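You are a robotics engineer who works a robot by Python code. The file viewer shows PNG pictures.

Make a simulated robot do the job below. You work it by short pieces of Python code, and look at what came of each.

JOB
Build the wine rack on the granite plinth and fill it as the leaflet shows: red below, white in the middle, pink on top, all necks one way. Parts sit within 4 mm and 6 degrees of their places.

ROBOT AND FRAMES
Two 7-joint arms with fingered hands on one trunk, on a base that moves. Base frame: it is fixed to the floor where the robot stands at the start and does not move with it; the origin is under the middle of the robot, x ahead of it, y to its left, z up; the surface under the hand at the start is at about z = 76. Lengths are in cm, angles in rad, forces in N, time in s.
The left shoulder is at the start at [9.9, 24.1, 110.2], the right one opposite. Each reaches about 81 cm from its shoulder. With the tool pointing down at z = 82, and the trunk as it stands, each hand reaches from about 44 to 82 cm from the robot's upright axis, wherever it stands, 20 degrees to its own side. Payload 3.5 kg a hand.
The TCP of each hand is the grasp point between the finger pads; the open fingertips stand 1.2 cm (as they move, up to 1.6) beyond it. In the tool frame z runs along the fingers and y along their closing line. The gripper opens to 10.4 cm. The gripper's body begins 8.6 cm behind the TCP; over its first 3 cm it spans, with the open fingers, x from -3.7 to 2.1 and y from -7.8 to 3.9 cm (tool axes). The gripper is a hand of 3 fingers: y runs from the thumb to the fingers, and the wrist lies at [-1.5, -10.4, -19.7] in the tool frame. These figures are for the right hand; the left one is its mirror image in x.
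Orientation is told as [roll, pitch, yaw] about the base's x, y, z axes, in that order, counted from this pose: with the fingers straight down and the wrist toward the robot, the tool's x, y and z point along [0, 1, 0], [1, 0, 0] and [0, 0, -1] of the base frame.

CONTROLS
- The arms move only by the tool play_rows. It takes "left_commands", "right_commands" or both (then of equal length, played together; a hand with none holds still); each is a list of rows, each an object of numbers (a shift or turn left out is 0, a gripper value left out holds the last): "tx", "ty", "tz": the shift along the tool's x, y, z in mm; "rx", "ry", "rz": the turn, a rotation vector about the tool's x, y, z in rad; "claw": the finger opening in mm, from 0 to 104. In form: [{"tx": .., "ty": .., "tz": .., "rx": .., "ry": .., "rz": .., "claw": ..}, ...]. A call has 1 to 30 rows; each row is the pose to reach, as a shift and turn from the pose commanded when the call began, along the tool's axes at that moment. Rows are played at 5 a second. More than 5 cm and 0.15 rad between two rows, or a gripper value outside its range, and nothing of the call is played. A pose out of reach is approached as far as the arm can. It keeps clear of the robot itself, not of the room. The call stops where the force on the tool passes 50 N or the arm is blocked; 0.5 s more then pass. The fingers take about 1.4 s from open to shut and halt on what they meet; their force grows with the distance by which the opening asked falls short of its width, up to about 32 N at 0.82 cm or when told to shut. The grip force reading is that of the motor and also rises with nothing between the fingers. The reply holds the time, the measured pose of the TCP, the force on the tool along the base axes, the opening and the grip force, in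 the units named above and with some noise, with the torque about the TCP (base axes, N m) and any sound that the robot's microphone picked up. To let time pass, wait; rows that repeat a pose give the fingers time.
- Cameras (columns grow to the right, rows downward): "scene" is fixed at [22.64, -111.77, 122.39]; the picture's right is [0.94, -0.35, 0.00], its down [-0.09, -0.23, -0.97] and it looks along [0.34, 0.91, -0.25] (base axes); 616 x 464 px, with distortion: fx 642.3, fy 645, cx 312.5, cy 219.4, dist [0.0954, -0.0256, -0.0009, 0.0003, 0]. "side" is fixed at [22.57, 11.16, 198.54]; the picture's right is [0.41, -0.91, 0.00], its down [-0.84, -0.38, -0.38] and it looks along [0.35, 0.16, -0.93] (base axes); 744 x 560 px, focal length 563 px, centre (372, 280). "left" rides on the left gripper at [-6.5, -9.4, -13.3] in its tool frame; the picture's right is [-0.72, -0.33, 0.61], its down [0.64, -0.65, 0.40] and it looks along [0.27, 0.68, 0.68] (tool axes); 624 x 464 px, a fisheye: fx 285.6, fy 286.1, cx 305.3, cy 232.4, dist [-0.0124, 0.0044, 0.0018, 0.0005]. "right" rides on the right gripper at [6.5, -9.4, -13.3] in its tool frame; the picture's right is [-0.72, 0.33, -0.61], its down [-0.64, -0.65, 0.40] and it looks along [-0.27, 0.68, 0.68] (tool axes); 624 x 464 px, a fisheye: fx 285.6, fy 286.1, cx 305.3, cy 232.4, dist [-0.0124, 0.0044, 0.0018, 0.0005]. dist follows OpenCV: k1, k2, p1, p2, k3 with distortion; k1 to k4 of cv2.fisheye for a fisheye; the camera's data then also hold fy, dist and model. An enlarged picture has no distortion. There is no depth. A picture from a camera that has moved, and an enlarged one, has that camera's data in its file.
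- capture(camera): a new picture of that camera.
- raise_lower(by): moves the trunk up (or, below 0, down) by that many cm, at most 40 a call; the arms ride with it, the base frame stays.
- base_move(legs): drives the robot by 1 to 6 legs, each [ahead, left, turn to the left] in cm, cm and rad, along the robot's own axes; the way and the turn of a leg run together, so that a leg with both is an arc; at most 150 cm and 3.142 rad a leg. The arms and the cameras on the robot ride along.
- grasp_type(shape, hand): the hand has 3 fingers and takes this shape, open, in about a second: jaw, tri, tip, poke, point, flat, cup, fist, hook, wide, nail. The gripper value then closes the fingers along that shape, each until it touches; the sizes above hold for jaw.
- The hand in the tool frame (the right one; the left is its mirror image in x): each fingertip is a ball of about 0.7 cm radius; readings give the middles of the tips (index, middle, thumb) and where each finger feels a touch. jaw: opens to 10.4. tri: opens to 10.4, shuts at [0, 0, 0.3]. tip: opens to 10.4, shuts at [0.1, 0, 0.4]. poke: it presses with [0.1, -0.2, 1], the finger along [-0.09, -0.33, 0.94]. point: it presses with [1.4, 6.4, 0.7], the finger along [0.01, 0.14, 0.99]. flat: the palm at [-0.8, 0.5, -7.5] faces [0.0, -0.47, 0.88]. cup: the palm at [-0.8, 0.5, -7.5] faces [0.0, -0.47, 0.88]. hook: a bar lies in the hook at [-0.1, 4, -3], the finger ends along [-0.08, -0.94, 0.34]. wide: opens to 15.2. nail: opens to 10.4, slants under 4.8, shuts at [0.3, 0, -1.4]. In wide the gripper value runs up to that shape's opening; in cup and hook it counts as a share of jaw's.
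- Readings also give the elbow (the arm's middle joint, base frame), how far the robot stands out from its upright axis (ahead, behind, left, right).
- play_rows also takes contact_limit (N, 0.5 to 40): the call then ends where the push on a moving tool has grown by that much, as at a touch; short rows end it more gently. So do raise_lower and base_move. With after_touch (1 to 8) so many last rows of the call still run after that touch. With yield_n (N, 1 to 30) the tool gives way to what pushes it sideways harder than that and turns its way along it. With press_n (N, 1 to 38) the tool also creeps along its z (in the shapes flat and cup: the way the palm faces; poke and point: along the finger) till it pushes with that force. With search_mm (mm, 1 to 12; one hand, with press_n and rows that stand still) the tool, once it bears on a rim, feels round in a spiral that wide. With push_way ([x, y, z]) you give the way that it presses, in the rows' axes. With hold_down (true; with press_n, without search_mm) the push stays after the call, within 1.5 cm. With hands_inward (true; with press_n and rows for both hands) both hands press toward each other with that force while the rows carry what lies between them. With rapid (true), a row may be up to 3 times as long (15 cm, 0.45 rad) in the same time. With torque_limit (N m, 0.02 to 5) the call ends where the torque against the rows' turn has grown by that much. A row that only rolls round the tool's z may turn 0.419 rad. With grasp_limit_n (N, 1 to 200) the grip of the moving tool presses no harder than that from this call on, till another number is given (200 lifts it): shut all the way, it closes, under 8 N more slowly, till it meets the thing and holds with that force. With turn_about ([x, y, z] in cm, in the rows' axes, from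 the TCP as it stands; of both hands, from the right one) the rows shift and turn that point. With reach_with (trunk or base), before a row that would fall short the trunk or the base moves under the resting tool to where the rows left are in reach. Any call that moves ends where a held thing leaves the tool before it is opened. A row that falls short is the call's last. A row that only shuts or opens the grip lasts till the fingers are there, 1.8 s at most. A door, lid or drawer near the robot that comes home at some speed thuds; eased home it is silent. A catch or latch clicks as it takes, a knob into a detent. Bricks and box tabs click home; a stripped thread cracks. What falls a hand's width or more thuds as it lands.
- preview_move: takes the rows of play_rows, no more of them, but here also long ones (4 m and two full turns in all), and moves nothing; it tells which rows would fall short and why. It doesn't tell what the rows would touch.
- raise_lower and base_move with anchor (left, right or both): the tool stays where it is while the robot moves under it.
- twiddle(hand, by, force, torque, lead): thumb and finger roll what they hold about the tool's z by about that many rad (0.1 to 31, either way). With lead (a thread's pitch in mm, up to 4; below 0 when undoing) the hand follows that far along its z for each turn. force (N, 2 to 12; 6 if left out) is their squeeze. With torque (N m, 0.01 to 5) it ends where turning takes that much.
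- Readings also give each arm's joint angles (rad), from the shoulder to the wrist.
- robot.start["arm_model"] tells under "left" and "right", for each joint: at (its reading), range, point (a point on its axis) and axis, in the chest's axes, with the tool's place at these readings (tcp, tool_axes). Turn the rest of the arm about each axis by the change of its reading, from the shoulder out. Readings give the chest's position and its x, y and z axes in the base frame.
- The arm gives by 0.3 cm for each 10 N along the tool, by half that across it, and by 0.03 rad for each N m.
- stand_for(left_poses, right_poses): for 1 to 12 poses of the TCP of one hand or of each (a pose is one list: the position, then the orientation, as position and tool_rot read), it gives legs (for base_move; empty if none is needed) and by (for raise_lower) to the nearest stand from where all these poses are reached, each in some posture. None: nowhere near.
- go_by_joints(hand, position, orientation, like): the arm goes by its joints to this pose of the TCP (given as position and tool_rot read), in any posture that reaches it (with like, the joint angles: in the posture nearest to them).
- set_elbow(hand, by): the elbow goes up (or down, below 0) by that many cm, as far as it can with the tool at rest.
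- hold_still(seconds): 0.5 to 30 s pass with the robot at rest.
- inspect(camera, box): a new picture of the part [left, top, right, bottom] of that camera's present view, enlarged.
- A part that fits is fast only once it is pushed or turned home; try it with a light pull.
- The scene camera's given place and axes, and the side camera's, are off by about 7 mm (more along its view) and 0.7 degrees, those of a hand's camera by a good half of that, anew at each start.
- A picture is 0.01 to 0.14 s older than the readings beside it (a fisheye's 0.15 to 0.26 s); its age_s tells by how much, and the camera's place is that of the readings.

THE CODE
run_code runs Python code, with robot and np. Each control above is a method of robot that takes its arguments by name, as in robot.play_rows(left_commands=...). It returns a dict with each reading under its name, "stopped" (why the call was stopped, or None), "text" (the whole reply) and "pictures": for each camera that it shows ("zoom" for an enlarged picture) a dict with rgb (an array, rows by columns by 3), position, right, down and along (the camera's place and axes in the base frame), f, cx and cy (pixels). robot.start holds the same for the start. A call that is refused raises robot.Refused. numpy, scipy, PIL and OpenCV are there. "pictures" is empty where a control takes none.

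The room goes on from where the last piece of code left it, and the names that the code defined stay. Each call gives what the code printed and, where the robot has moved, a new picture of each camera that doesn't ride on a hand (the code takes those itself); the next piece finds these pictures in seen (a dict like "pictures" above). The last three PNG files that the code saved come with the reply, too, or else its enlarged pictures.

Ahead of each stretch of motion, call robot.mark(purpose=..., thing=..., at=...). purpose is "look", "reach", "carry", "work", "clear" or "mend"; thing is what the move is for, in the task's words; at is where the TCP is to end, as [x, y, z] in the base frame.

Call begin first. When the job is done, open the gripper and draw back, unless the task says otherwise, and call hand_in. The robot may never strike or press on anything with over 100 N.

Request:
begin()

```text
The code runs in /workdir/runs/start0.
clock: 0.0
left_position: [37.99, 39.9, 107.75]
left_tool_rot: [0.001, 0.0, 0.0]
left_contact_force: [-0.9, -0.4, -0.3]
left_moment: [0.0, 0.03, 0.01]
left_grip_width: 10.34
left_grip_force: 0.1
left_shape: jaw
left_fingertips: [[-0.64, 5.75, 0.31], [1.13, 5.91, 0.4], [-0.01, -5.91, 0.24]]
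left_joint angles: [0.473, 1.379, 0.625, 2.258, 1.573, -1.854, 0.593]
left_elbow: [12.88, 54.11, 106.88]
right_position: [46.61, 7.11, 104.87]
right_tool_rot: [0.001, 0.001, -0.001]
right_contact_force: [-0.2, -0.1, 0.2]
right_moment: [0.02, 0.02, 0.01]
right_grip_width: 10.37
right_grip_force: 0.1
right_shape: jaw
right_fingertips: [[0.65, 5.76, 0.31], [-1.13, 5.94, 0.35], [0.03, -5.89, 0.17]]
right_joint angles: [1.97, -0.012, -1.255, 1.723, -2.018, 1.925, -1.564]
right_elbow: [39.57, -20.78, 115.95]
trunk travel left (down, up): [-20.0, 55.4]
robot x, y, heading: [0.15, 0.03, 0.0]
stands out: [54.3, 24.0, 60.9, 29.9]
chest position: [7.9, -0.0, 110.71]
chest axes: [[0.9752, 0.0, -0.2213], [0.0, 1.0, 0.0], [0.2213, 0.0, 0.9752]]
at 0 s; pictures: scene, side
```

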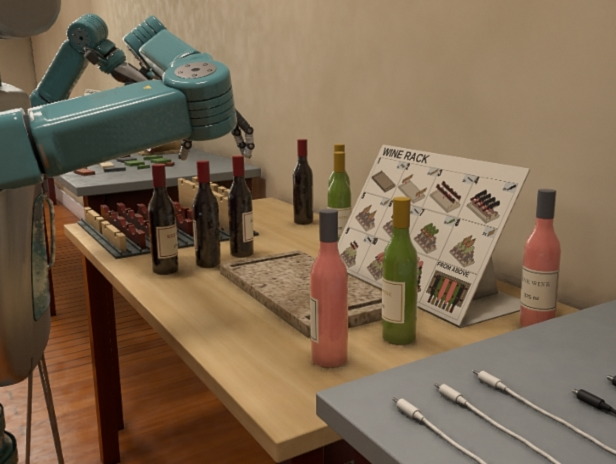

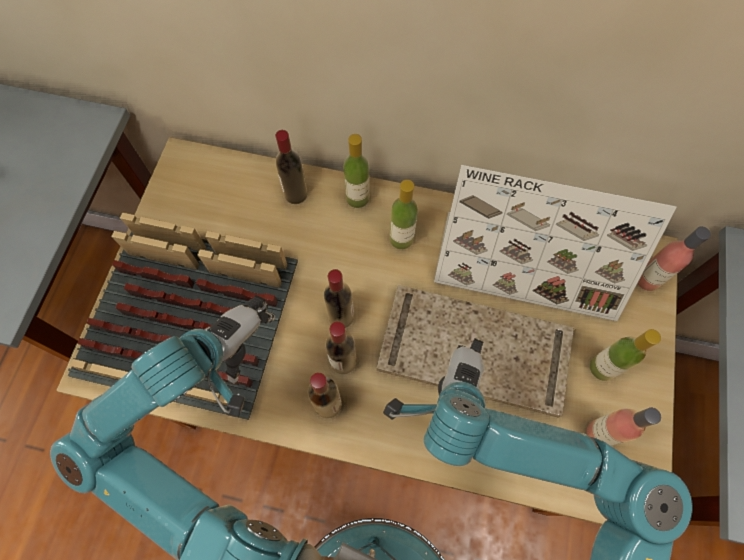

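```python
from PIL import Image
import cv2, os
print(robot.start.keys())
print(robot.start['arm_model'])
def sv(p,name):
    Image.fromarray(np.asarray(p['rgb']).astype(np.uint8)).save(name)
r=robot.inspect(camera='side',box=[430,155,680,330])
print(r['text']); p=r['pictures']['zoom']; print({k:v for k,v in p.items() if k!='rgb'}, p['rgb'].shape)
sv(p,'a.png')
r=robot.inspect(camera='scene',box=[330,135,540,335]); sv(r['pictures']['zoom'],'b.png')
r=robot.inspect(camera='side',box=[55,200,310,430]); sv(r['pictures']['zoom'],'c.png')
```

```text
dict_keys(['stopped', 'text', 'clock', 'left_position', 'left_tool_rot', 'left_contact_force', 'left_moment', 'left_grip_width', 'left_grip_force', 'left_shape', 'left_fingertips', 'left_joint angles', 'left_elbow', 'right_position', 'right_tool_rot', 'right_contact_force', 'right_moment', 'right_grip_width', 'right_grip_force', 'right_shape', 'right_fingertips', 'right_joint angles', 'right_elbow', 'trunk travel left (down, up)', 'robot x, y, heading', 'stands out', 'chest position', 'chest axes', 'pictures', 'arm_model'])
{'left': {'at': [0.47281, 1.37794, 0.62413, 2.25846, 1.57202, -1.85371, 0.59271], 'range': [[-1.15192, 2.96706], [-0.40143, 2.56563], [-2.56563, 2.56563], [0.03491, 2.51327], [-2.86234, 2.86234], [-2.00713, 2.00713], [-3.00197, 3.00197]], 'point': [[2.0, 17.35, 0.0], [2.0, 24.05, 0.0], [2.79, 32.93, -1.54], [5.96, 53.97, -2.62], [9.67, 51.58, 5.64], [15.37, 41.43, 20.56], [19.57, 41.42, 17.01]], 'axis': [[0.0, -1.0, 0.0], [0.8903, 0.0, 0.4554], [-0.0873, -0.9815, 0.1706], [0.883, -0.1555, -0.4429], [-0.301, 0.5364, -0.7885], [-0.3612, -0.8294, -0.4263], [-0.7635, 0.0005, 0.6459]], 'slides': [False, False, False, False, False, False, False], 'tcp': [29.92, 39.91, 3.63], 'tool_axes': [[0.0005, 1.0, -0.0002], [0.9753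, -0.0004, 0.221], [0.221, -0.0003, -0.9753]]}, 'right': {'at': [1.96995, -0.01239, -1.25542, 1.72247, -2.01708, 1.92545, -1.56364], 'range': [[-1.15192, 2.96706], [-0.40143, 2.56563], [-2.56563, 2.56563], [0.03491, 2.51327], [-2.86234, 2.86234], [-2.00713, 2.00713], [-3.00197, 3.00197]], 'point': [[2.0, -17.35, 0.0], [2.0, -24.05, 0.0], [10.34, -23.94, 3.52], [29.41, -20.95, 12.53], [29.57, -12.14, 15.71], [24.48, 5.61, 19.86], [28.68, 5.61, 16.31]], 'axis': [[0.0, -1.0, 0.0], [0.3886, 0.0, -0.9214], [0.9213, 0.0124, 0.3886], [-0.3659, -0.3102, 0.8774], [-0.2692, 0.9378, 0.2192], [-0.6457, -0.0068, -0.7636], [0.7636, -0.0002, -0.6457]], 'slides': [False, False, False, False, False, False, False], 'tcp': [39.02, 7.12, 2.93], 'tool_axes': [[0.0004, 1.0, 0.0001], [0.9752, -0.0004, 0.2212], [0.2212, 0.0, -0.9752]]}}
2.98 times; it has an f, cx and cy of its own
{'position': array([ 22.57,  11.16, 198.54]), 'right': array([ 0.4083, -0.9129,  0.    ]), 'down': array([-0.8444, -0.3777, -0.3799]), 'along': array([ 0.3468,  0.1551, -0.925 ]), 'f': 1676.6, 'cx': -172.6, 'cy': 391.6, 'age_s': 0.046} (560, 744, 3)
at 0 s; pictures: a.png, b.png, c.png
```

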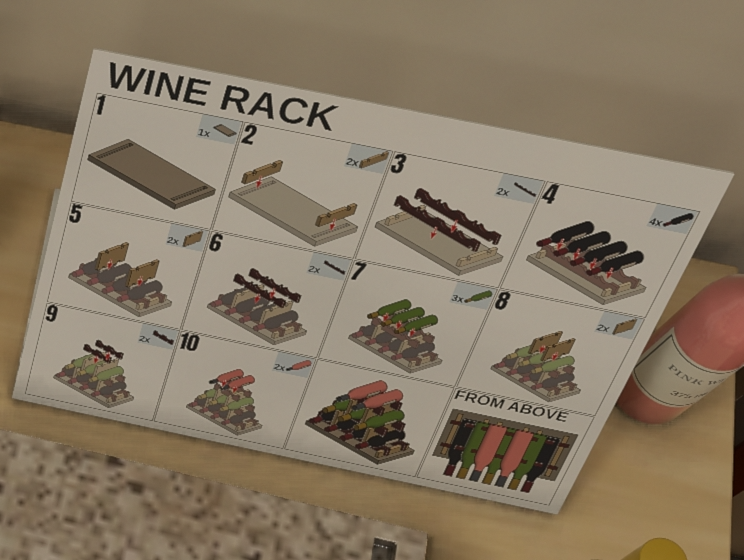

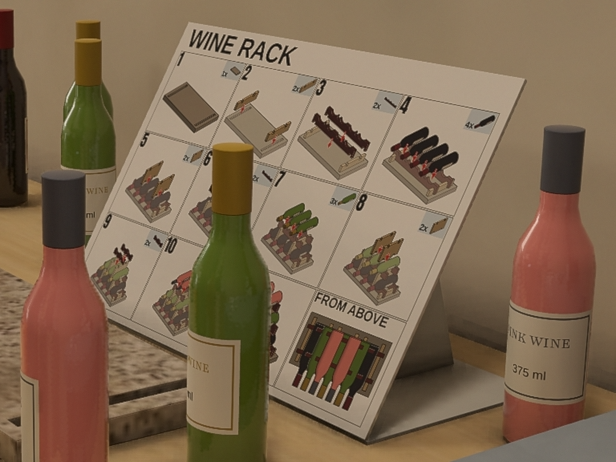

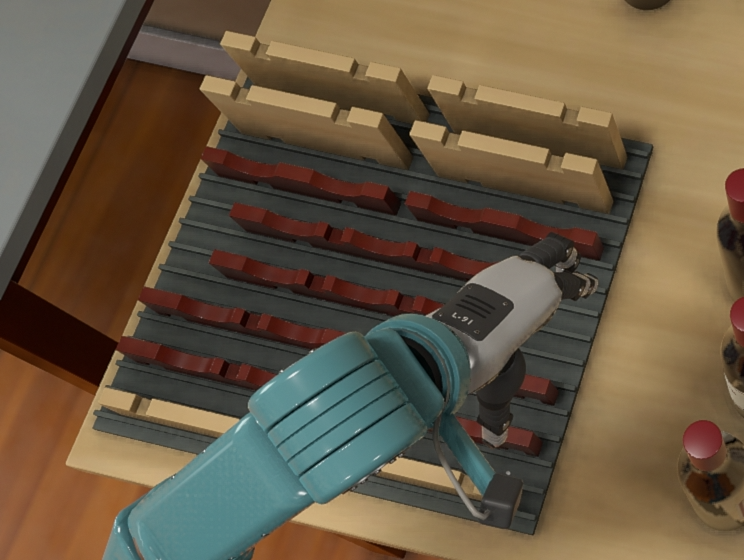

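```python
def zoom(cam,box,name):
    r=robot.inspect(camera=cam,box=box); p=r['pictures']['zoom']; sv(p,name); return p
zoom('side',[450,180,570,262],'a.png')
zoom('side',[548,198,668,288],'b.png')
zoom('side',[435,220,555,310],'c.png')
```

```text
at 0 s; pictures: a.png, b.png, c.png
```

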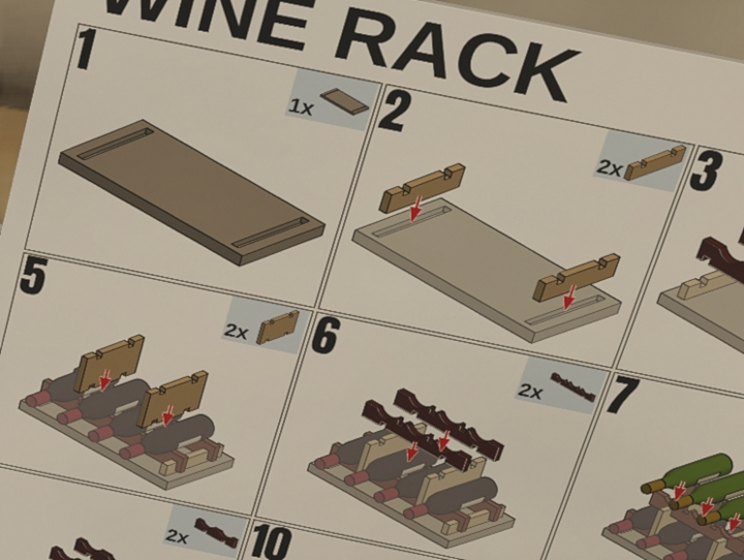

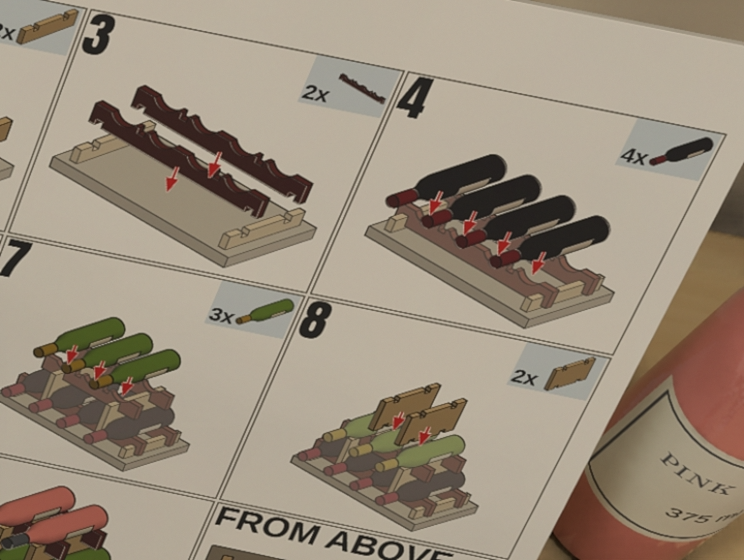

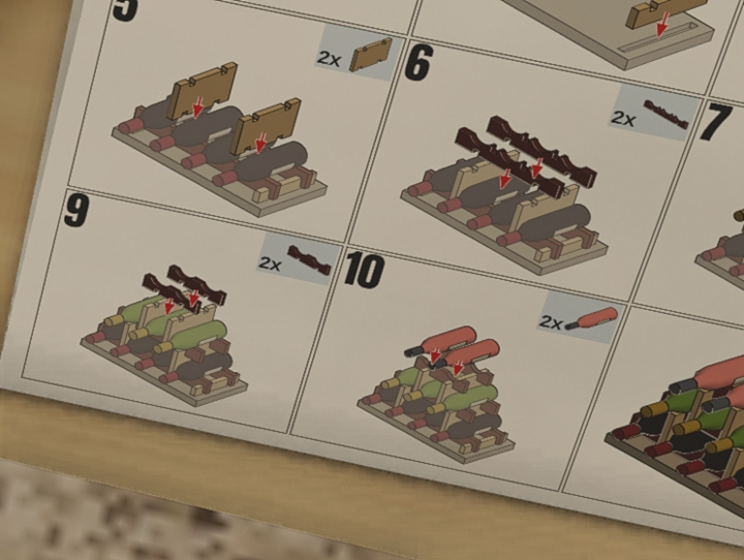

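```python
zoom('side',[525,240,645,330],'a.png')
r=robot.capture(camera='left'); sv(r['pictures']['left'],'b.png')
r=robot.capture(camera='right'); sv(r['pictures']['right'],'c.png')
print({k:v for k,v in r['pictures']['right'].items() if k!='rgb'})
```

```text
{'position': array([ 37.19,  13.6 , 118.07]), 'right': array([ 0.3258, -0.7203,  0.6124]), 'down': array([-0.6541, -0.6394, -0.404 ]), 'along': array([ 0.6826, -0.269 , -0.6794]), 'f': 285.6, 'cx': 305.3, 'cy': 232.4, 'fy': 286.1, 'dist': array([-0.0124,  0.0044,  0.0018,  0.0005]), 'model': 'fisheye', 'age_s': 0.203}
at 0 s; pictures: a.png, b.png, c.png
```

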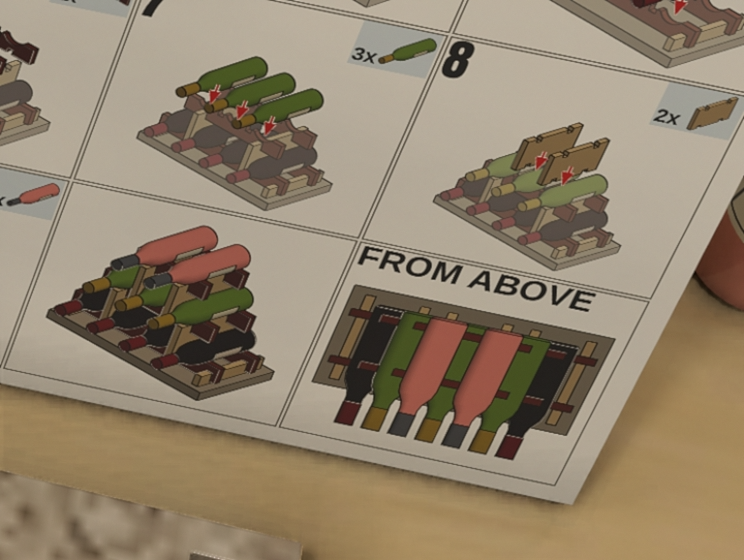

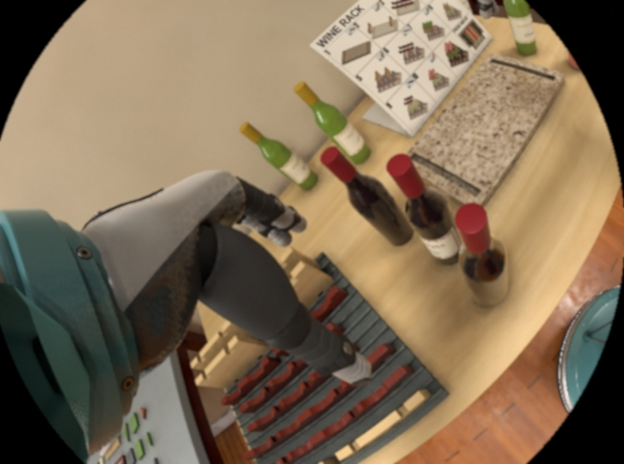

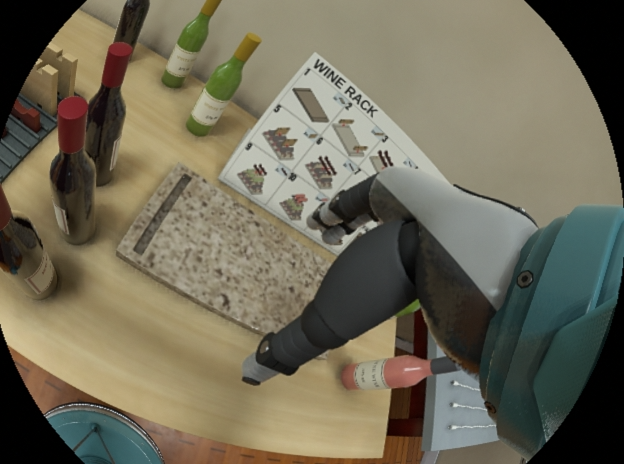

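```python
def up(p,name,box=None,s=2):
    im=Image.fromarray(np.asarray(p['rgb']).astype(np.uint8))
    if box: im=im.crop(box)
    im=im.resize((int(im.width*s),int(im.height*s)),Image.LANCZOS); im.save(name)
zoom('side',[550,200,615,250],'a.png')
zoom('side',[445,222,510,270],'b.png')
zoom('side',[570,275,630,320],'c.png')
```

```text
at 0 s; pictures: a.png, b.png, c.png
```

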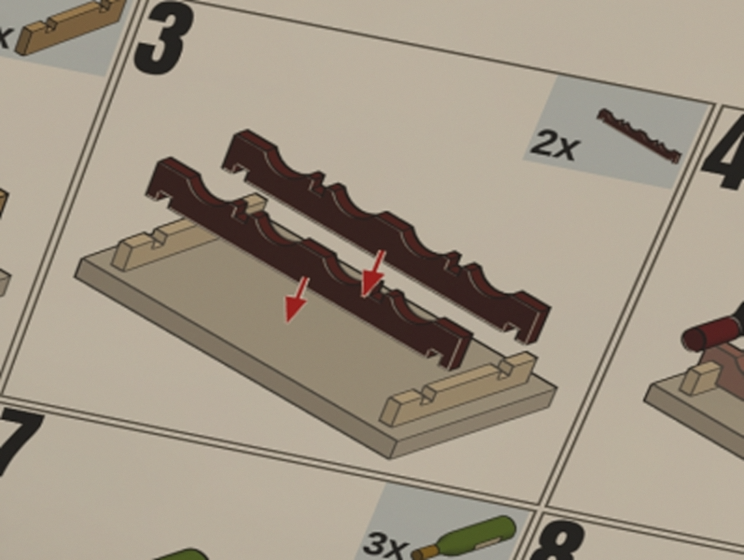

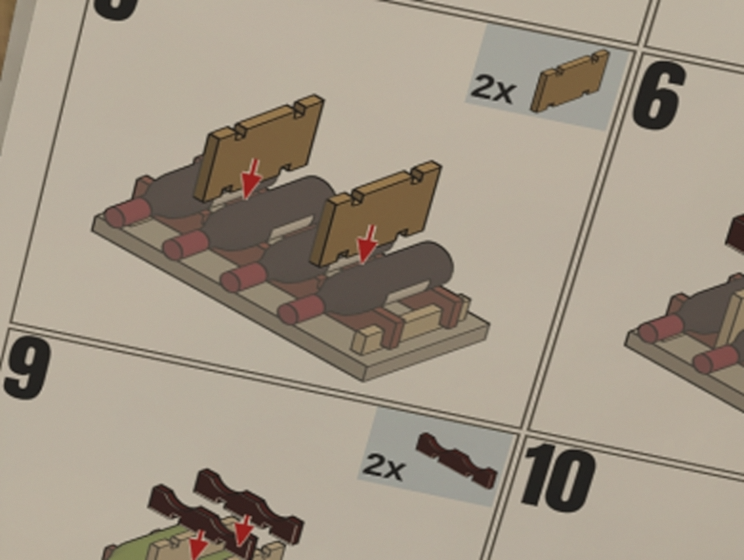

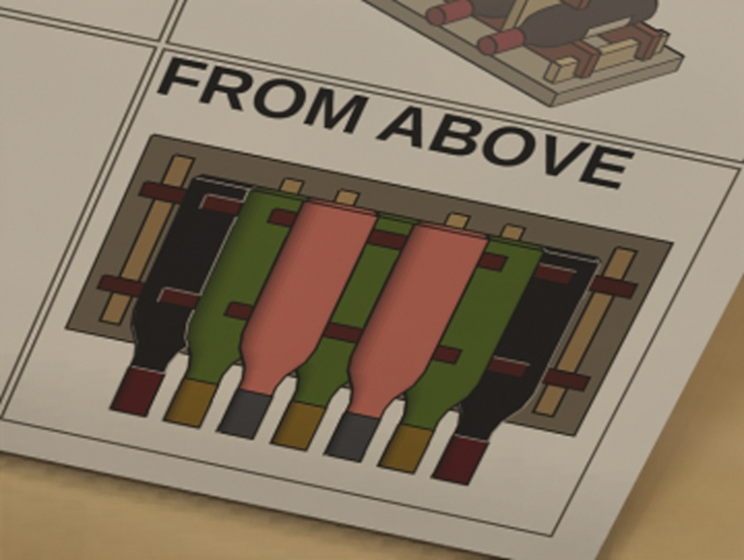

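```python
zoom('scene',[60,165,240,300],'a.png')
zoom('side',[365,270,590,430],'b.png')
zoom('scene',[205,225,405,355],'c.png')
```

```text
at 0 s; pictures: a.png, b.png, c.png
```

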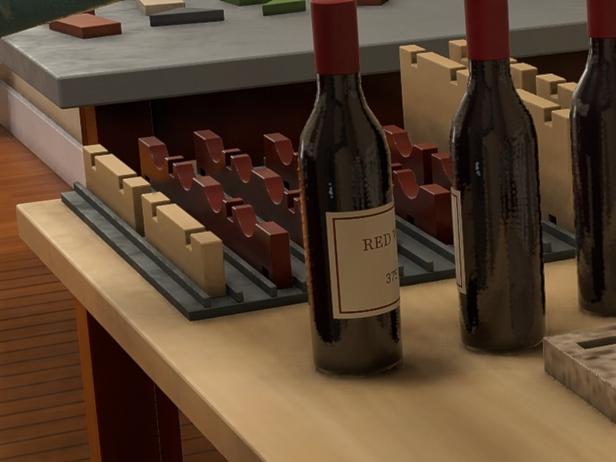

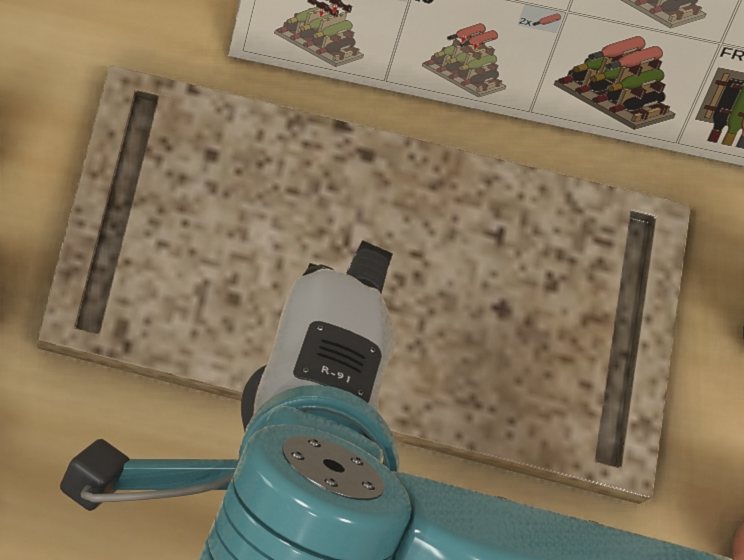

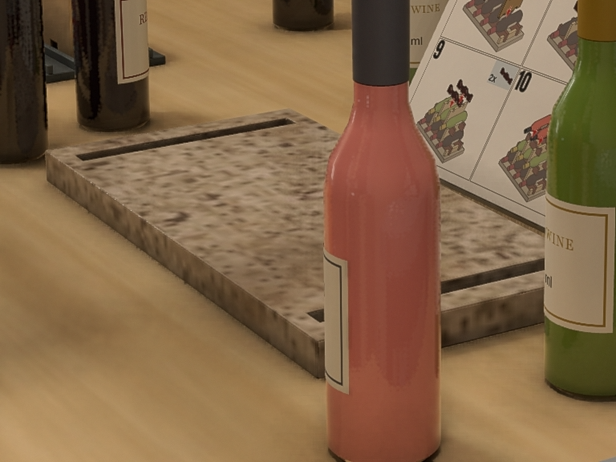

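```python
import pickle
def ray(p,u,v):
    f=p['f']; fy=p.get('fy',f)
    x=(u-p['cx'])/f; y=(v-p['cy'])/fy
    m=p.get('model',None)
    if m=='fisheye':
        td=np.hypot(x,y); k=p['dist']; t=td
        for _ in range(10):
            t2=t*t
            t=t-(t*(1+k[0]*t2+k[1]*t2**2+k[2]*t2**3+k[3]*t2**4)-td)/(1+3*k[0]*t2+5*k[1]*t2**2+7*k[2]*t2**3+9*k[3]*t2**4)
        s=np.sin(t)/max(td,1e-9); c=np.array([x*s,y*s,np.cos(t)])
    elif 'dist' in p and p['dist'] is not None:
        q=cv2.undistortPoints(np.array([[[u,v]]],float),np.array([[f,0,p['cx']],[0,fy,p['cy']],[0,0,1]]),np.array(p['dist'],float))[0,0]
        c=np.array([q[0],q[1],1])
    else: c=np.array([x,y,1])
    d=c[0]*np.array(p['right'])+c[1]*np.array(p['down'])+c[2]*np.array(p['along'])
    return np.array(p['position'],float), d/np.linalg.norm(d)
def proj(p,P):
    P=np.atleast_2d(np.array(P,float)); q=P-np.array(p['position'])
    c=np.stack([q@p['right'],q@p['down'],q@p['along']],1)
    f=p['f']; fy=p.get('fy',f); m=p.get('model',None)
    if m=='fisheye':
        r=np.hypot(c[:,0],c[:,1]); t=np.arctan2(r,c[:,2]); k=p['dist']; t2=t*t
        td=t*(1+k[0]*t2+k[1]*t2**2+k[2]*t2**3+k[3]*t2**4); x=c[:,0]/r*td; y=c[:,1]/r*td
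    else:
        x=c[:,0]/c[:,2]; y=c[:,1]/c[:,2]
        if 'dist' in p and p['dist'] is not None:
            k1,k2,p1,p2,k3=p['dist']; r2=x*x+y*y; g=1+k1*r2+k2*r2**2+k3*r2**3
            x,y=x*g+2*p1*x*y+p2*(r2+2*x*x), y*g+p1*(r2+2*y*y)+2*p2*x*y
    return np.stack([x*f+p['cx'],y*fy+p['cy']],1)
def onz(p,u,v,z):
    o,d=ray(p,u,v); return o+d*(z-o[2])/d[2]
def tri(*obs):
    A=np.zeros((3,3));b=np.zeros(3);R=[]
    for p,u,v in obs:
        o,d=ray(p,u,v); M=np.eye(3)-np.outer(d,d); A+=M;b+=M@o;R.append((o,M))
    X=np.linalg.solve(A,b); return X,[round(float(np.linalg.norm(M@(X-o))),2) for o,M in R]
np.set_printoptions(precision=2,suppress=True,linewidth=160)
S0=robot.start['pictures']['side']; C0=robot.start['pictures']['scene']
print({k:v for k,v in C0.items() if k!='rgb'})
pz=zoom('side',[365,270,590,430],'b.png'); cz=zoom('scene',[205,225,405,355],'c.png')
print('plinth corners')
print(tri((pz,109,66),(cz,289,109)), tri((pz,38,341),(cz,46,151)), tri((pz,652,497),(cz,326,345)))
for uv in [(109,66),(38,341),(652,497),(690,207),(136,91),(158,96),(76,328),(99,333),(631,211),(655,216),(596,462),(621,467)]:
    print(uv,onz(pz,*uv,78.2))
print('caps')
for n,a,b in [('r1',(318,380),(158,165)),('r2',(337,327),(203,162)),('r3',(335,274),(238,157)),('r4',(282,134),(302,140)),('g1',(355,139),(339,146)),('g2',(408,184),(340,152)),('g3',(653,336),(402,199)),('p1',(653,415),(329,211)),('p2',(702,233),(547,191))]:
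    print(n,tri((S0,*a),(C0,*b)))
print('table')
for uv in [(169,138),(57,391),(668,535),(680,240)]: print(onz(S0,*uv,76))
print('tray')
for uv in [(298,259),(248,419),(67,376),(120,250)]: print(onz(S0,*uv,76.3))
```

```text
{'position': array([  22.64, -111.77,  122.39]), 'right': array([ 0.94, -0.35,  0.  ]), 'down': array([-0.09, -0.23, -0.97]), 'along': array([ 0.34,  0.91, -0.25]), 'f': 642.3, 'cx': 312.5, 'cy': 219.4, 'fy': 645.0, 'dist': array([ 0.1 , -0.03, -0.  ,  0.  ,  0.  ]), 'model': 'radial', 'age_s': 0.051}
plinth corners
(array([69.41, 25.31, 77.96]), [0.37, 0.37]) (array([49.73, 21.95, 77.87]), [0.5, 0.5]) (array([ 56.42, -17.86,  78.29]), [0.56, 0.56])
(109, 66) [68.93 25.35 78.2 ]
(38, 341) [49.15 21.98 78.2 ]
(652, 497) [ 55.88 -17.73  78.2 ]
(690, 207) [ 75.51 -14.46  78.2 ]
(136, 91) [67.98 22.91 78.2 ]
(158, 96) [68.25 21.38 78.2 ]
(76, 328) [50.96 20.05 78.2 ]
(99, 333) [51.27 18.53 78.2 ]
(631, 211) [ 73.61 -10.91  78.2 ]
(655, 216) [ 73.93 -12.49  78.2 ]
(596, 462) [ 56.54 -13.82  78.2 ]
(621, 467) [ 56.89 -15.37  78.2 ]
caps
r1 (array([38.69, 28.68, 99.36]), [0.35, 0.35])
r2 (array([48.76, 29.84, 99.32]), [0.16, 0.16])
r3 (array([58.05, 34.77, 99.28]), [0.02, 0.02])
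r4 (array([82.56, 59.04, 99.31]), [0.08, 0.08])
g1 (array([87.73, 44.32, 99.28]), [0.1, 0.1])
g2 (array([81.79, 29.62, 99.98]), [0.01, 0.01])
g3 (array([ 70.25, -23.34, 100.34]), [0.09, 0.09])
p1 (array([ 56.42, -26.7 , 100.28]), [0.18, 0.18])
p2 (array([ 94.71, -27.1 , 100.52]), [0.11, 0.11])
table
[83.53 96.75 76.  ]
[16.71 83.6  76.  ]
[ 42.58 -44.19  76.  ]
[108.53 -32.12  76.  ]
tray
[66.14 49.96 76.3 ]
[28.4 42.7 76.3]
[20.33 83.41 76.3 ]
[50.83 90.   76.3 ]
at 0 s; pictures: b.png, c.png
```

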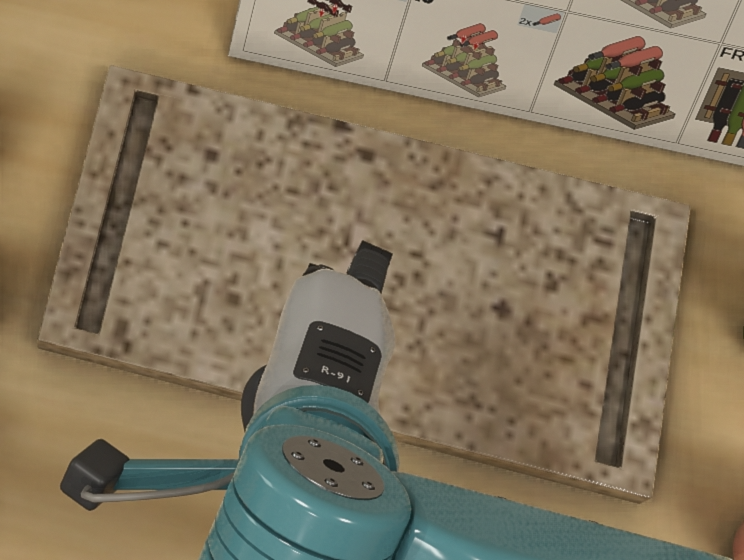

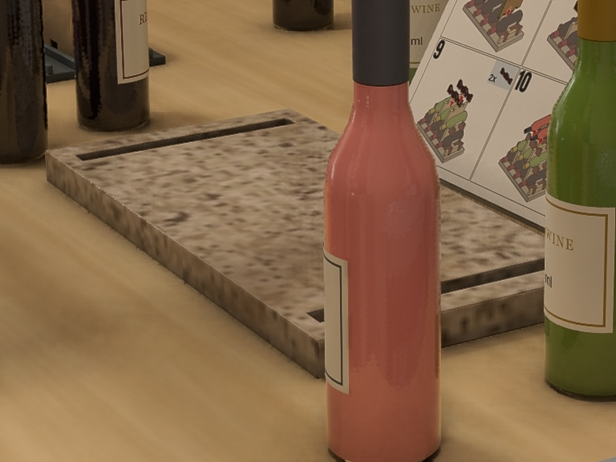

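```python
Z={}
Z['s1']=zoom('side',[100,200,224,293],'a.png')
Z['s2']=zoom('side',[185,215,309,308],'b.png')
Z['s3']=zoom('side',[60,290,184,383],'c.png')
```

```text
at 0 s; pictures: a.png, b.png, c.png
```

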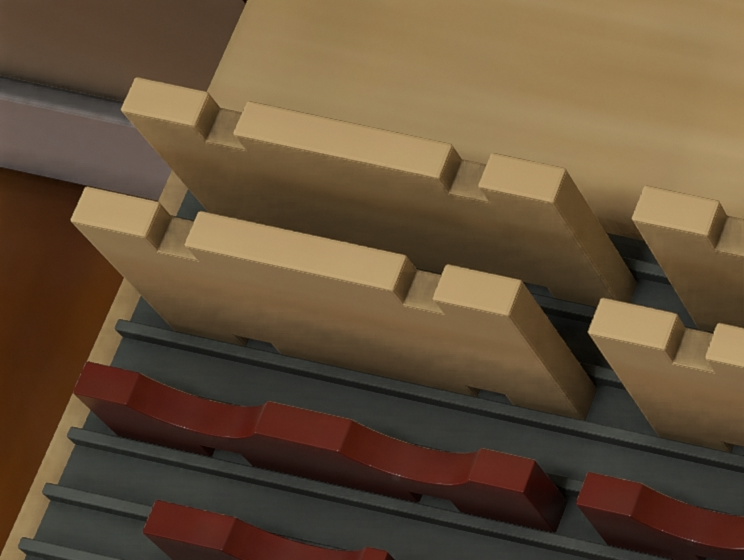

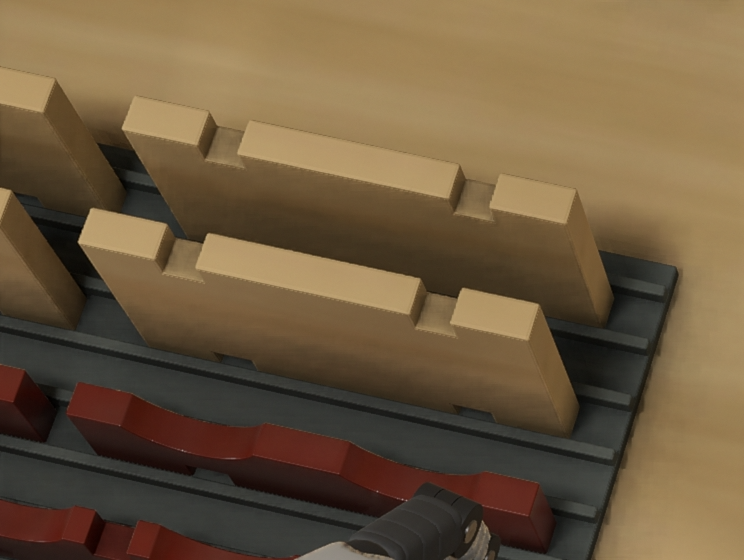

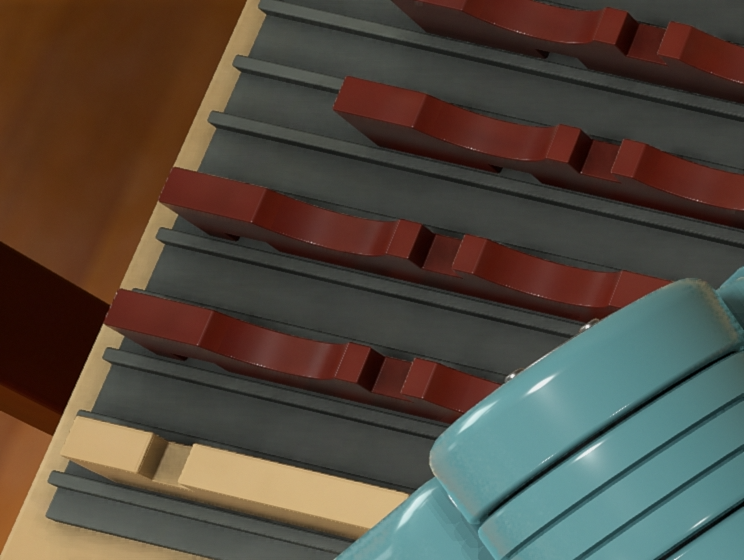

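```python
Z['s4']=zoom('side',[150,335,274,428],'a.png')
Z['c1']=zoom('scene',[70,190,173,267],'b.png')
Z['c2']=zoom('scene',[160,168,263,245],'c.png')
```

```text
at 0 s; pictures: a.png, b.png, c.png
```

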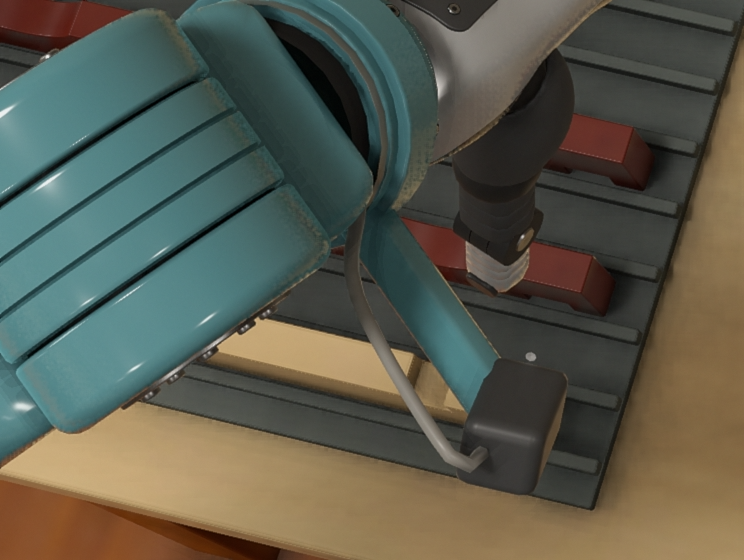

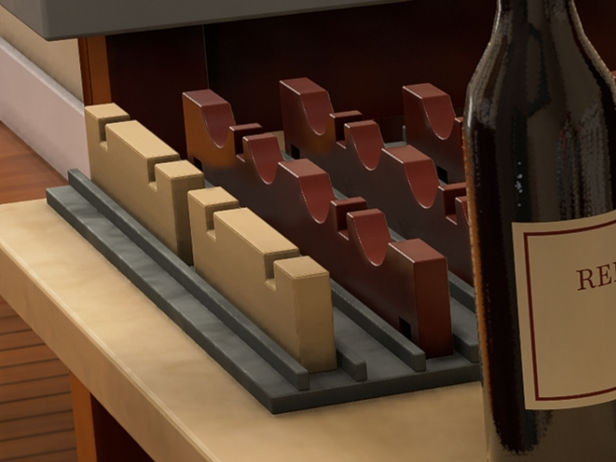

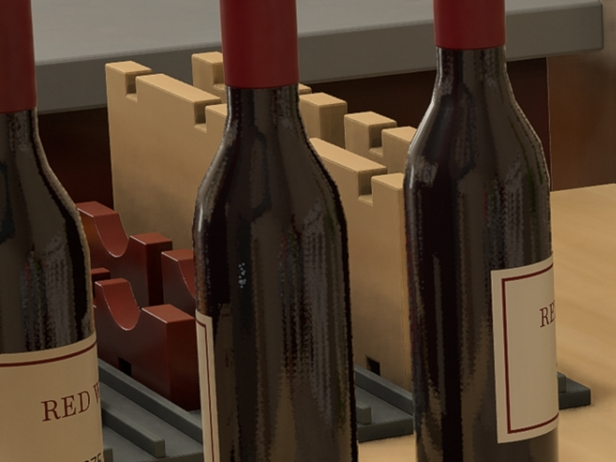

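```python
np.set_printoptions(precision=4,suppress=True,linewidth=160)
for i in range(3):
    r=robot.capture(camera='left'); p=r['pictures']['left']; print(r.keys(), p['position'],p['right'],p['along'])
Z['l1']=zoom('left',[270,330,460,464],'a.png'); print({k:v for k,v in Z['l1'].items() if k!='rgb'})
Z['l2']=zoom('left',[395,40,585,215],'b.png')
Z['r1']=zoom('right',[95,150,275,290],'c.png')
print(robot.start['left_position'],robot.start['left_tool_rot'])
import inspect as _i
print([m for m in dir(robot) if not m.startswith('_')])
```

```text
dict_keys(['stopped', 'text', 'taken', 'pictures']) [ 28.52  33.38 120.7 ] [-0.326  -0.7205 -0.612 ] [ 0.6833  0.2678 -0.6793]
dict_keys(['stopped', 'text', 'taken', 'pictures']) [ 28.52  33.38 120.7 ] [-0.326  -0.7205 -0.612 ] [ 0.6833  0.2678 -0.6793]
dict_keys(['stopped', 'text', 'taken', 'pictures']) [ 28.52  33.38 120.7 ] [-0.326  -0.7205 -0.612 ] [ 0.6833  0.2678 -0.6793]
{'position': array([ 28.52,  33.38, 120.7 ]), 'right': array([-0.326 , -0.7205, -0.612 ]), 'down': array([-0.6534,  0.6396, -0.405 ]), 'along': array([ 0.6833,  0.2678, -0.6793]), 'f': 629.3, 'cx': 102.5, 'cy': -190.2, 'age_s': 0.178}
[37.99, 39.9, 107.75] [0.001, 0.0, 0.0]
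['Refused', 'start']
at 0 s; pictures: a.png, b.png, c.png
```

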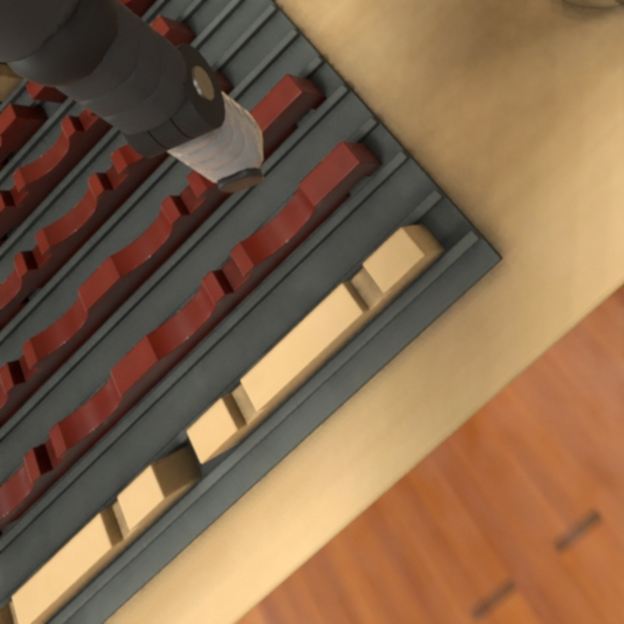

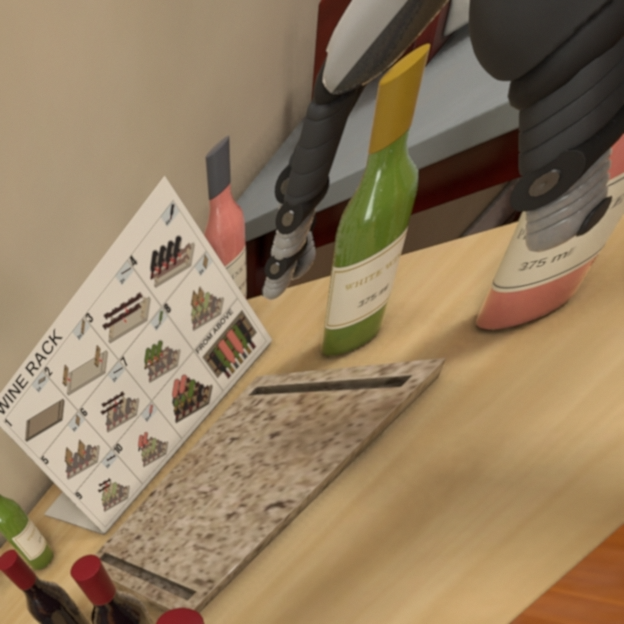

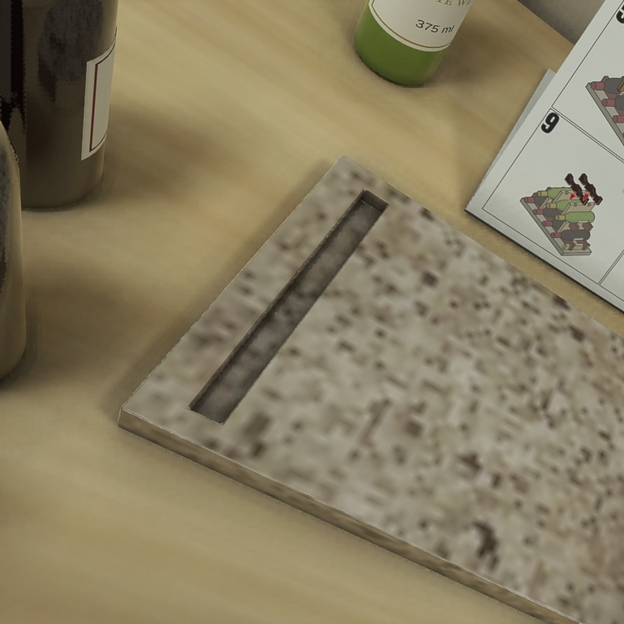

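```python
np.set_printoptions(precision=2,suppress=True,linewidth=160)
print('panel', tri((Z['s1'],71,220),(Z['c2'],106,65)), tri((Z['s1'],86,186),(Z['c2'],136,61)), tri((Z['s1'],122,108),(Z['c2'],192,55)))
print('sillL', tri((Z['s3'],60,452),(Z['c1'],84,107)), tri((Z['s3'],77,417),(Z['c1'],113,103)))
print('rail', tri((Z['s3'],106,323),(Z['c1'],182,92)), tri((Z['s3'],120,289),(Z['c1'],210,89)), tri((Z['s4'],594,256),(Z['c1'],447,258)))
print('tray corner', tri((Z['s4'],593,508),(Z['c1'],272,401)), tri((Z['s4'],593,508),(Z['c1'],272,401),(Z['l1'],501,257)))
print('sillR', tri((Z['l1'],402,228),(Z['c1'],329,271)), tri((Z['l1'],422,255),(Z['c1'],297,277)))
a=np.radians(11.4); U=np.array([np.cos(a),np.sin(a),0]); V=np.array([-np.sin(a),np.cos(a),0])
def pr(k,z,pts):
    print(k,z)
    for uv in pts:
        P=onz(Z[k],*uv,z); print('  ',uv,P,'u,v=',round(P@U,2),round(P@V,2))
pr('s1',86.0,[(122,108),(135,78),(209,92),(247,101),(452,144),(492,153),(567,169),(554,203),(71,220),(86,186),(159,202),(199,211),(407,255),(446,264),(521,280),(509,317)])
pr('s2',86.0,[(122,128),(135,96),(577,188),(567,223),(79,243),(92,208),(539,304),(529,340)])
pr('s3',80.0,[(106,323),(120,289),(212,310),(352,342),(376,347),(417,358),(441,364),(159,201),(173,167),(267,187),(334,108),(346,76),(428,94),(560,124),(584,130),(624,139),(647,145)])
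pr('s3',79.6,[(60,452),(77,417),(154,433),(194,443)])
pr('s4',80.0,[(594,256),(583,294),(636,126),(622,162)])
pr('s1',80.0,[(75,395),(87,362),(136,372),(266,402),(352,421),(482,449),(534,459),(524,492),(577,507),(588,472),(143,531),(155,501)])
pr('s2',80.0,[(67,415),(79,382),(538,484),(529,520)])
```

```text
panel (array([51.28, 87.91, 85.07]), [0.39, 0.39]) (array([52.79, 88.18, 85.12]), [0.48, 0.48]) (array([55.97, 88.79, 85.15]), [0.31, 0.31])
sillL (array([23.23, 82.41, 79.35]), [0.62, 0.62]) (array([24.55, 82.59, 79.4 ]), [0.63, 0.63])
rail (array([27.84, 83.67, 79.44]), [0.59, 0.59]) (array([29.14, 83.98, 79.41]), [0.61, 0.61]) (array([36.46, 45.71, 80.03]), [0.55, 0.55])
tray corner (array([29.02, 42.63, 75.67]), [0.61, 0.61]) (array([28.99, 42.4 , 75.76]), [0.62, 0.64, 0.2])
sillR (array([31.95, 44.8 , 80.2 ]), [0.36, 0.36]) (array([30.67, 44.63, 80.13]), [0.38, 0.38])
s1 86.0
   (122, 108) [55.4  88.21 86.  ] u,v= 71.74 75.52
   (135, 78) [56.68 88.48 86.  ] u,v= 73.05 75.53
   (209, 92) [57.32 85.59 86.  ] u,v= 73.1 72.57
   (247, 101) [57.57 84.07 86.  ] u,v= 73.06 71.03
   (452, 144) [59.16 76.04 86.  ] u,v= 73.03 62.85
   (492, 153) [59.45 74.47 86.  ] u,v= 73.0 61.25
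   (567, 169) [60.01 71.55 86.  ] u,v= 72.97 58.28
   (554, 203) [58.59 71.26 86.  ] u,v= 71.52 58.27
   (71, 220) [50.65 87.28 86.  ] u,v= 66.9 75.55
   (86, 186) [52.07 87.58 86.  ] u,v= 68.35 75.56
   (159, 202) [52.61 84.72 86.  ] u,v= 68.32 72.64
   (199, 211) [52.91 83.15 86.  ] u,v= 68.3 71.05
   (407, 255) [54.51 75.11 86.  ] u,v= 68.28 62.85
   (446, 264) [54.78 73.6  86.  ] u,v= 68.24 61.32
   (521, 280) [55.35 70.72 86.  ] u,v= 68.23 58.39
   (509, 317) [53.87 70.34 86.  ] u,v= 66.71 58.3
s2 86.0
   (122, 128) [59.23 68.29 86.  ] u,v= 71.56 55.23
   (135, 96) [60.59 68.53 86.  ] u,v= 72.94 55.2
   (577, 188) [63.94 51.7  86.  ] u,v= 72.9 38.04
   (567, 223) [62.53 51.37 86.  ] u,v= 71.45 38.0
   (79, 243) [54.51 67.32 86.  ] u,v= 66.74 55.22
   (92, 208) [55.93 67.62 86.  ] u,v= 68.19 55.23
   (539, 304) [59.23 50.79 86.  ] u,v= 68.1 38.08
   (529, 340) [57.82 50.45 86.  ] u,v= 66.65 38.03
s3 80.0
   (106, 323) [27.23 83.34 80.  ] u,v= 43.17 76.31
   (120, 289) [28.5  83.62 80.  ] u,v= 44.47 76.34
   (212, 310) [29.21 80.11 80.  ] u,v= 44.47 72.76
   (352, 342) [30.27 74.8  80.  ] u,v= 44.46 67.34
   (376, 347) [30.47 73.9  80.  ] u,v= 44.48 66.42
   (417, 358) [30.73 72.32 80.  ] u,v= 44.42 64.82
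   (441, 364) [30.89 71.41 80.  ] u,v= 44.4 63.89
   (159, 201) [31.88 84.29 80.  ] u,v= 47.91 76.32
   (173, 167) [33.19 84.58 80.  ] u,v= 49.25 76.36
   (267, 187) [33.95 80.97 80.  ] u,v= 49.29 72.67
   (334, 108) [37.56 80.47 80.  ] u,v= 52.72 71.46
   (346, 76) [38.8  80.77 80.  ] u,v= 54.0 71.51
   (428, 94) [39.45 77.59 80.  ] u,v= 54.01 68.26
   (560, 124) [40.45 72.46 80.  ] u,v= 53.97 63.04
   (584, 130) [40.61 71.52 80.  ] u,v= 53.95 62.08
   (624, 139) [40.92 69.98 80.  ] u,v= 53.94 60.51
   (647, 145) [41.06 69.08 80.  ] u,v= 53.91 59.6
s3 79.6
   (60, 452) [22.6  82.27 79.6 ] u,v= 38.42 76.18
   (77, 417) [23.92 82.47 79.6 ] u,v= 39.75 76.12
   (154, 433) [24.56 79.6  79.6 ] u,v= 39.81 73.18
   (194, 443) [24.84 78.08 79.6 ] u,v= 39.78 71.63
s4 80.0
   (594, 256) [35.91 45.74 80.  ] u,v= 44.25 37.74
   (583, 294) [34.57 45.44 80.  ] u,v= 42.87 37.71
   (636, 126) [40.67 46.65 80.  ] u,v= 49.09 37.69
   (622, 162) [39.31 46.47 80.  ] u,v= 47.72 37.79
s1 80.0
   (75, 395) [45.91 86.95 80.  ] u,v= 62.19 76.16
   (87, 362) [47.26 87.31 80.  ] u,v= 63.59 76.25
   (136, 372) [47.68 85.35 80.  ] u,v= 63.61 74.25
   (266, 402) [48.65 80.11 80.  ] u,v= 63.52 68.91
   (352, 421) [49.32 76.67 80.  ] u,v= 63.5 65.41
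   (482, 449) [50.34 71.53 80.  ] u,v= 63.49 60.17
   (534, 459) [50.8  69.51 80.  ] u,v= 63.53 58.1
   (524, 492) [49.47 69.15 80.  ] u,v= 62.17 58.01
   (577, 507) [49.76 67.   80.  ] u,v= 62.03 55.84
   (588, 472) [51.17 67.36 80.  ] u,v= 63.48 55.92
   (143, 531) [42.24 81.43 80.  ] u,v= 57.51 71.47
   (155, 501) [43.46 81.7  80.  ] u,v= 58.75 71.49
s2 80.0
   (67, 415) [49.83 67.04 80.  ] u,v= 62.1 55.87
   (79, 382) [51.19 67.32 80.  ] u,v= 63.48 55.88
   (538, 484) [54.63 49.48 80.  ] u,v= 63.34 37.71
   (529, 520) [53.22 49.12 80.  ] u,v= 61.88 37.63
at 0 s; pictures: none, as the robot has not moved
```

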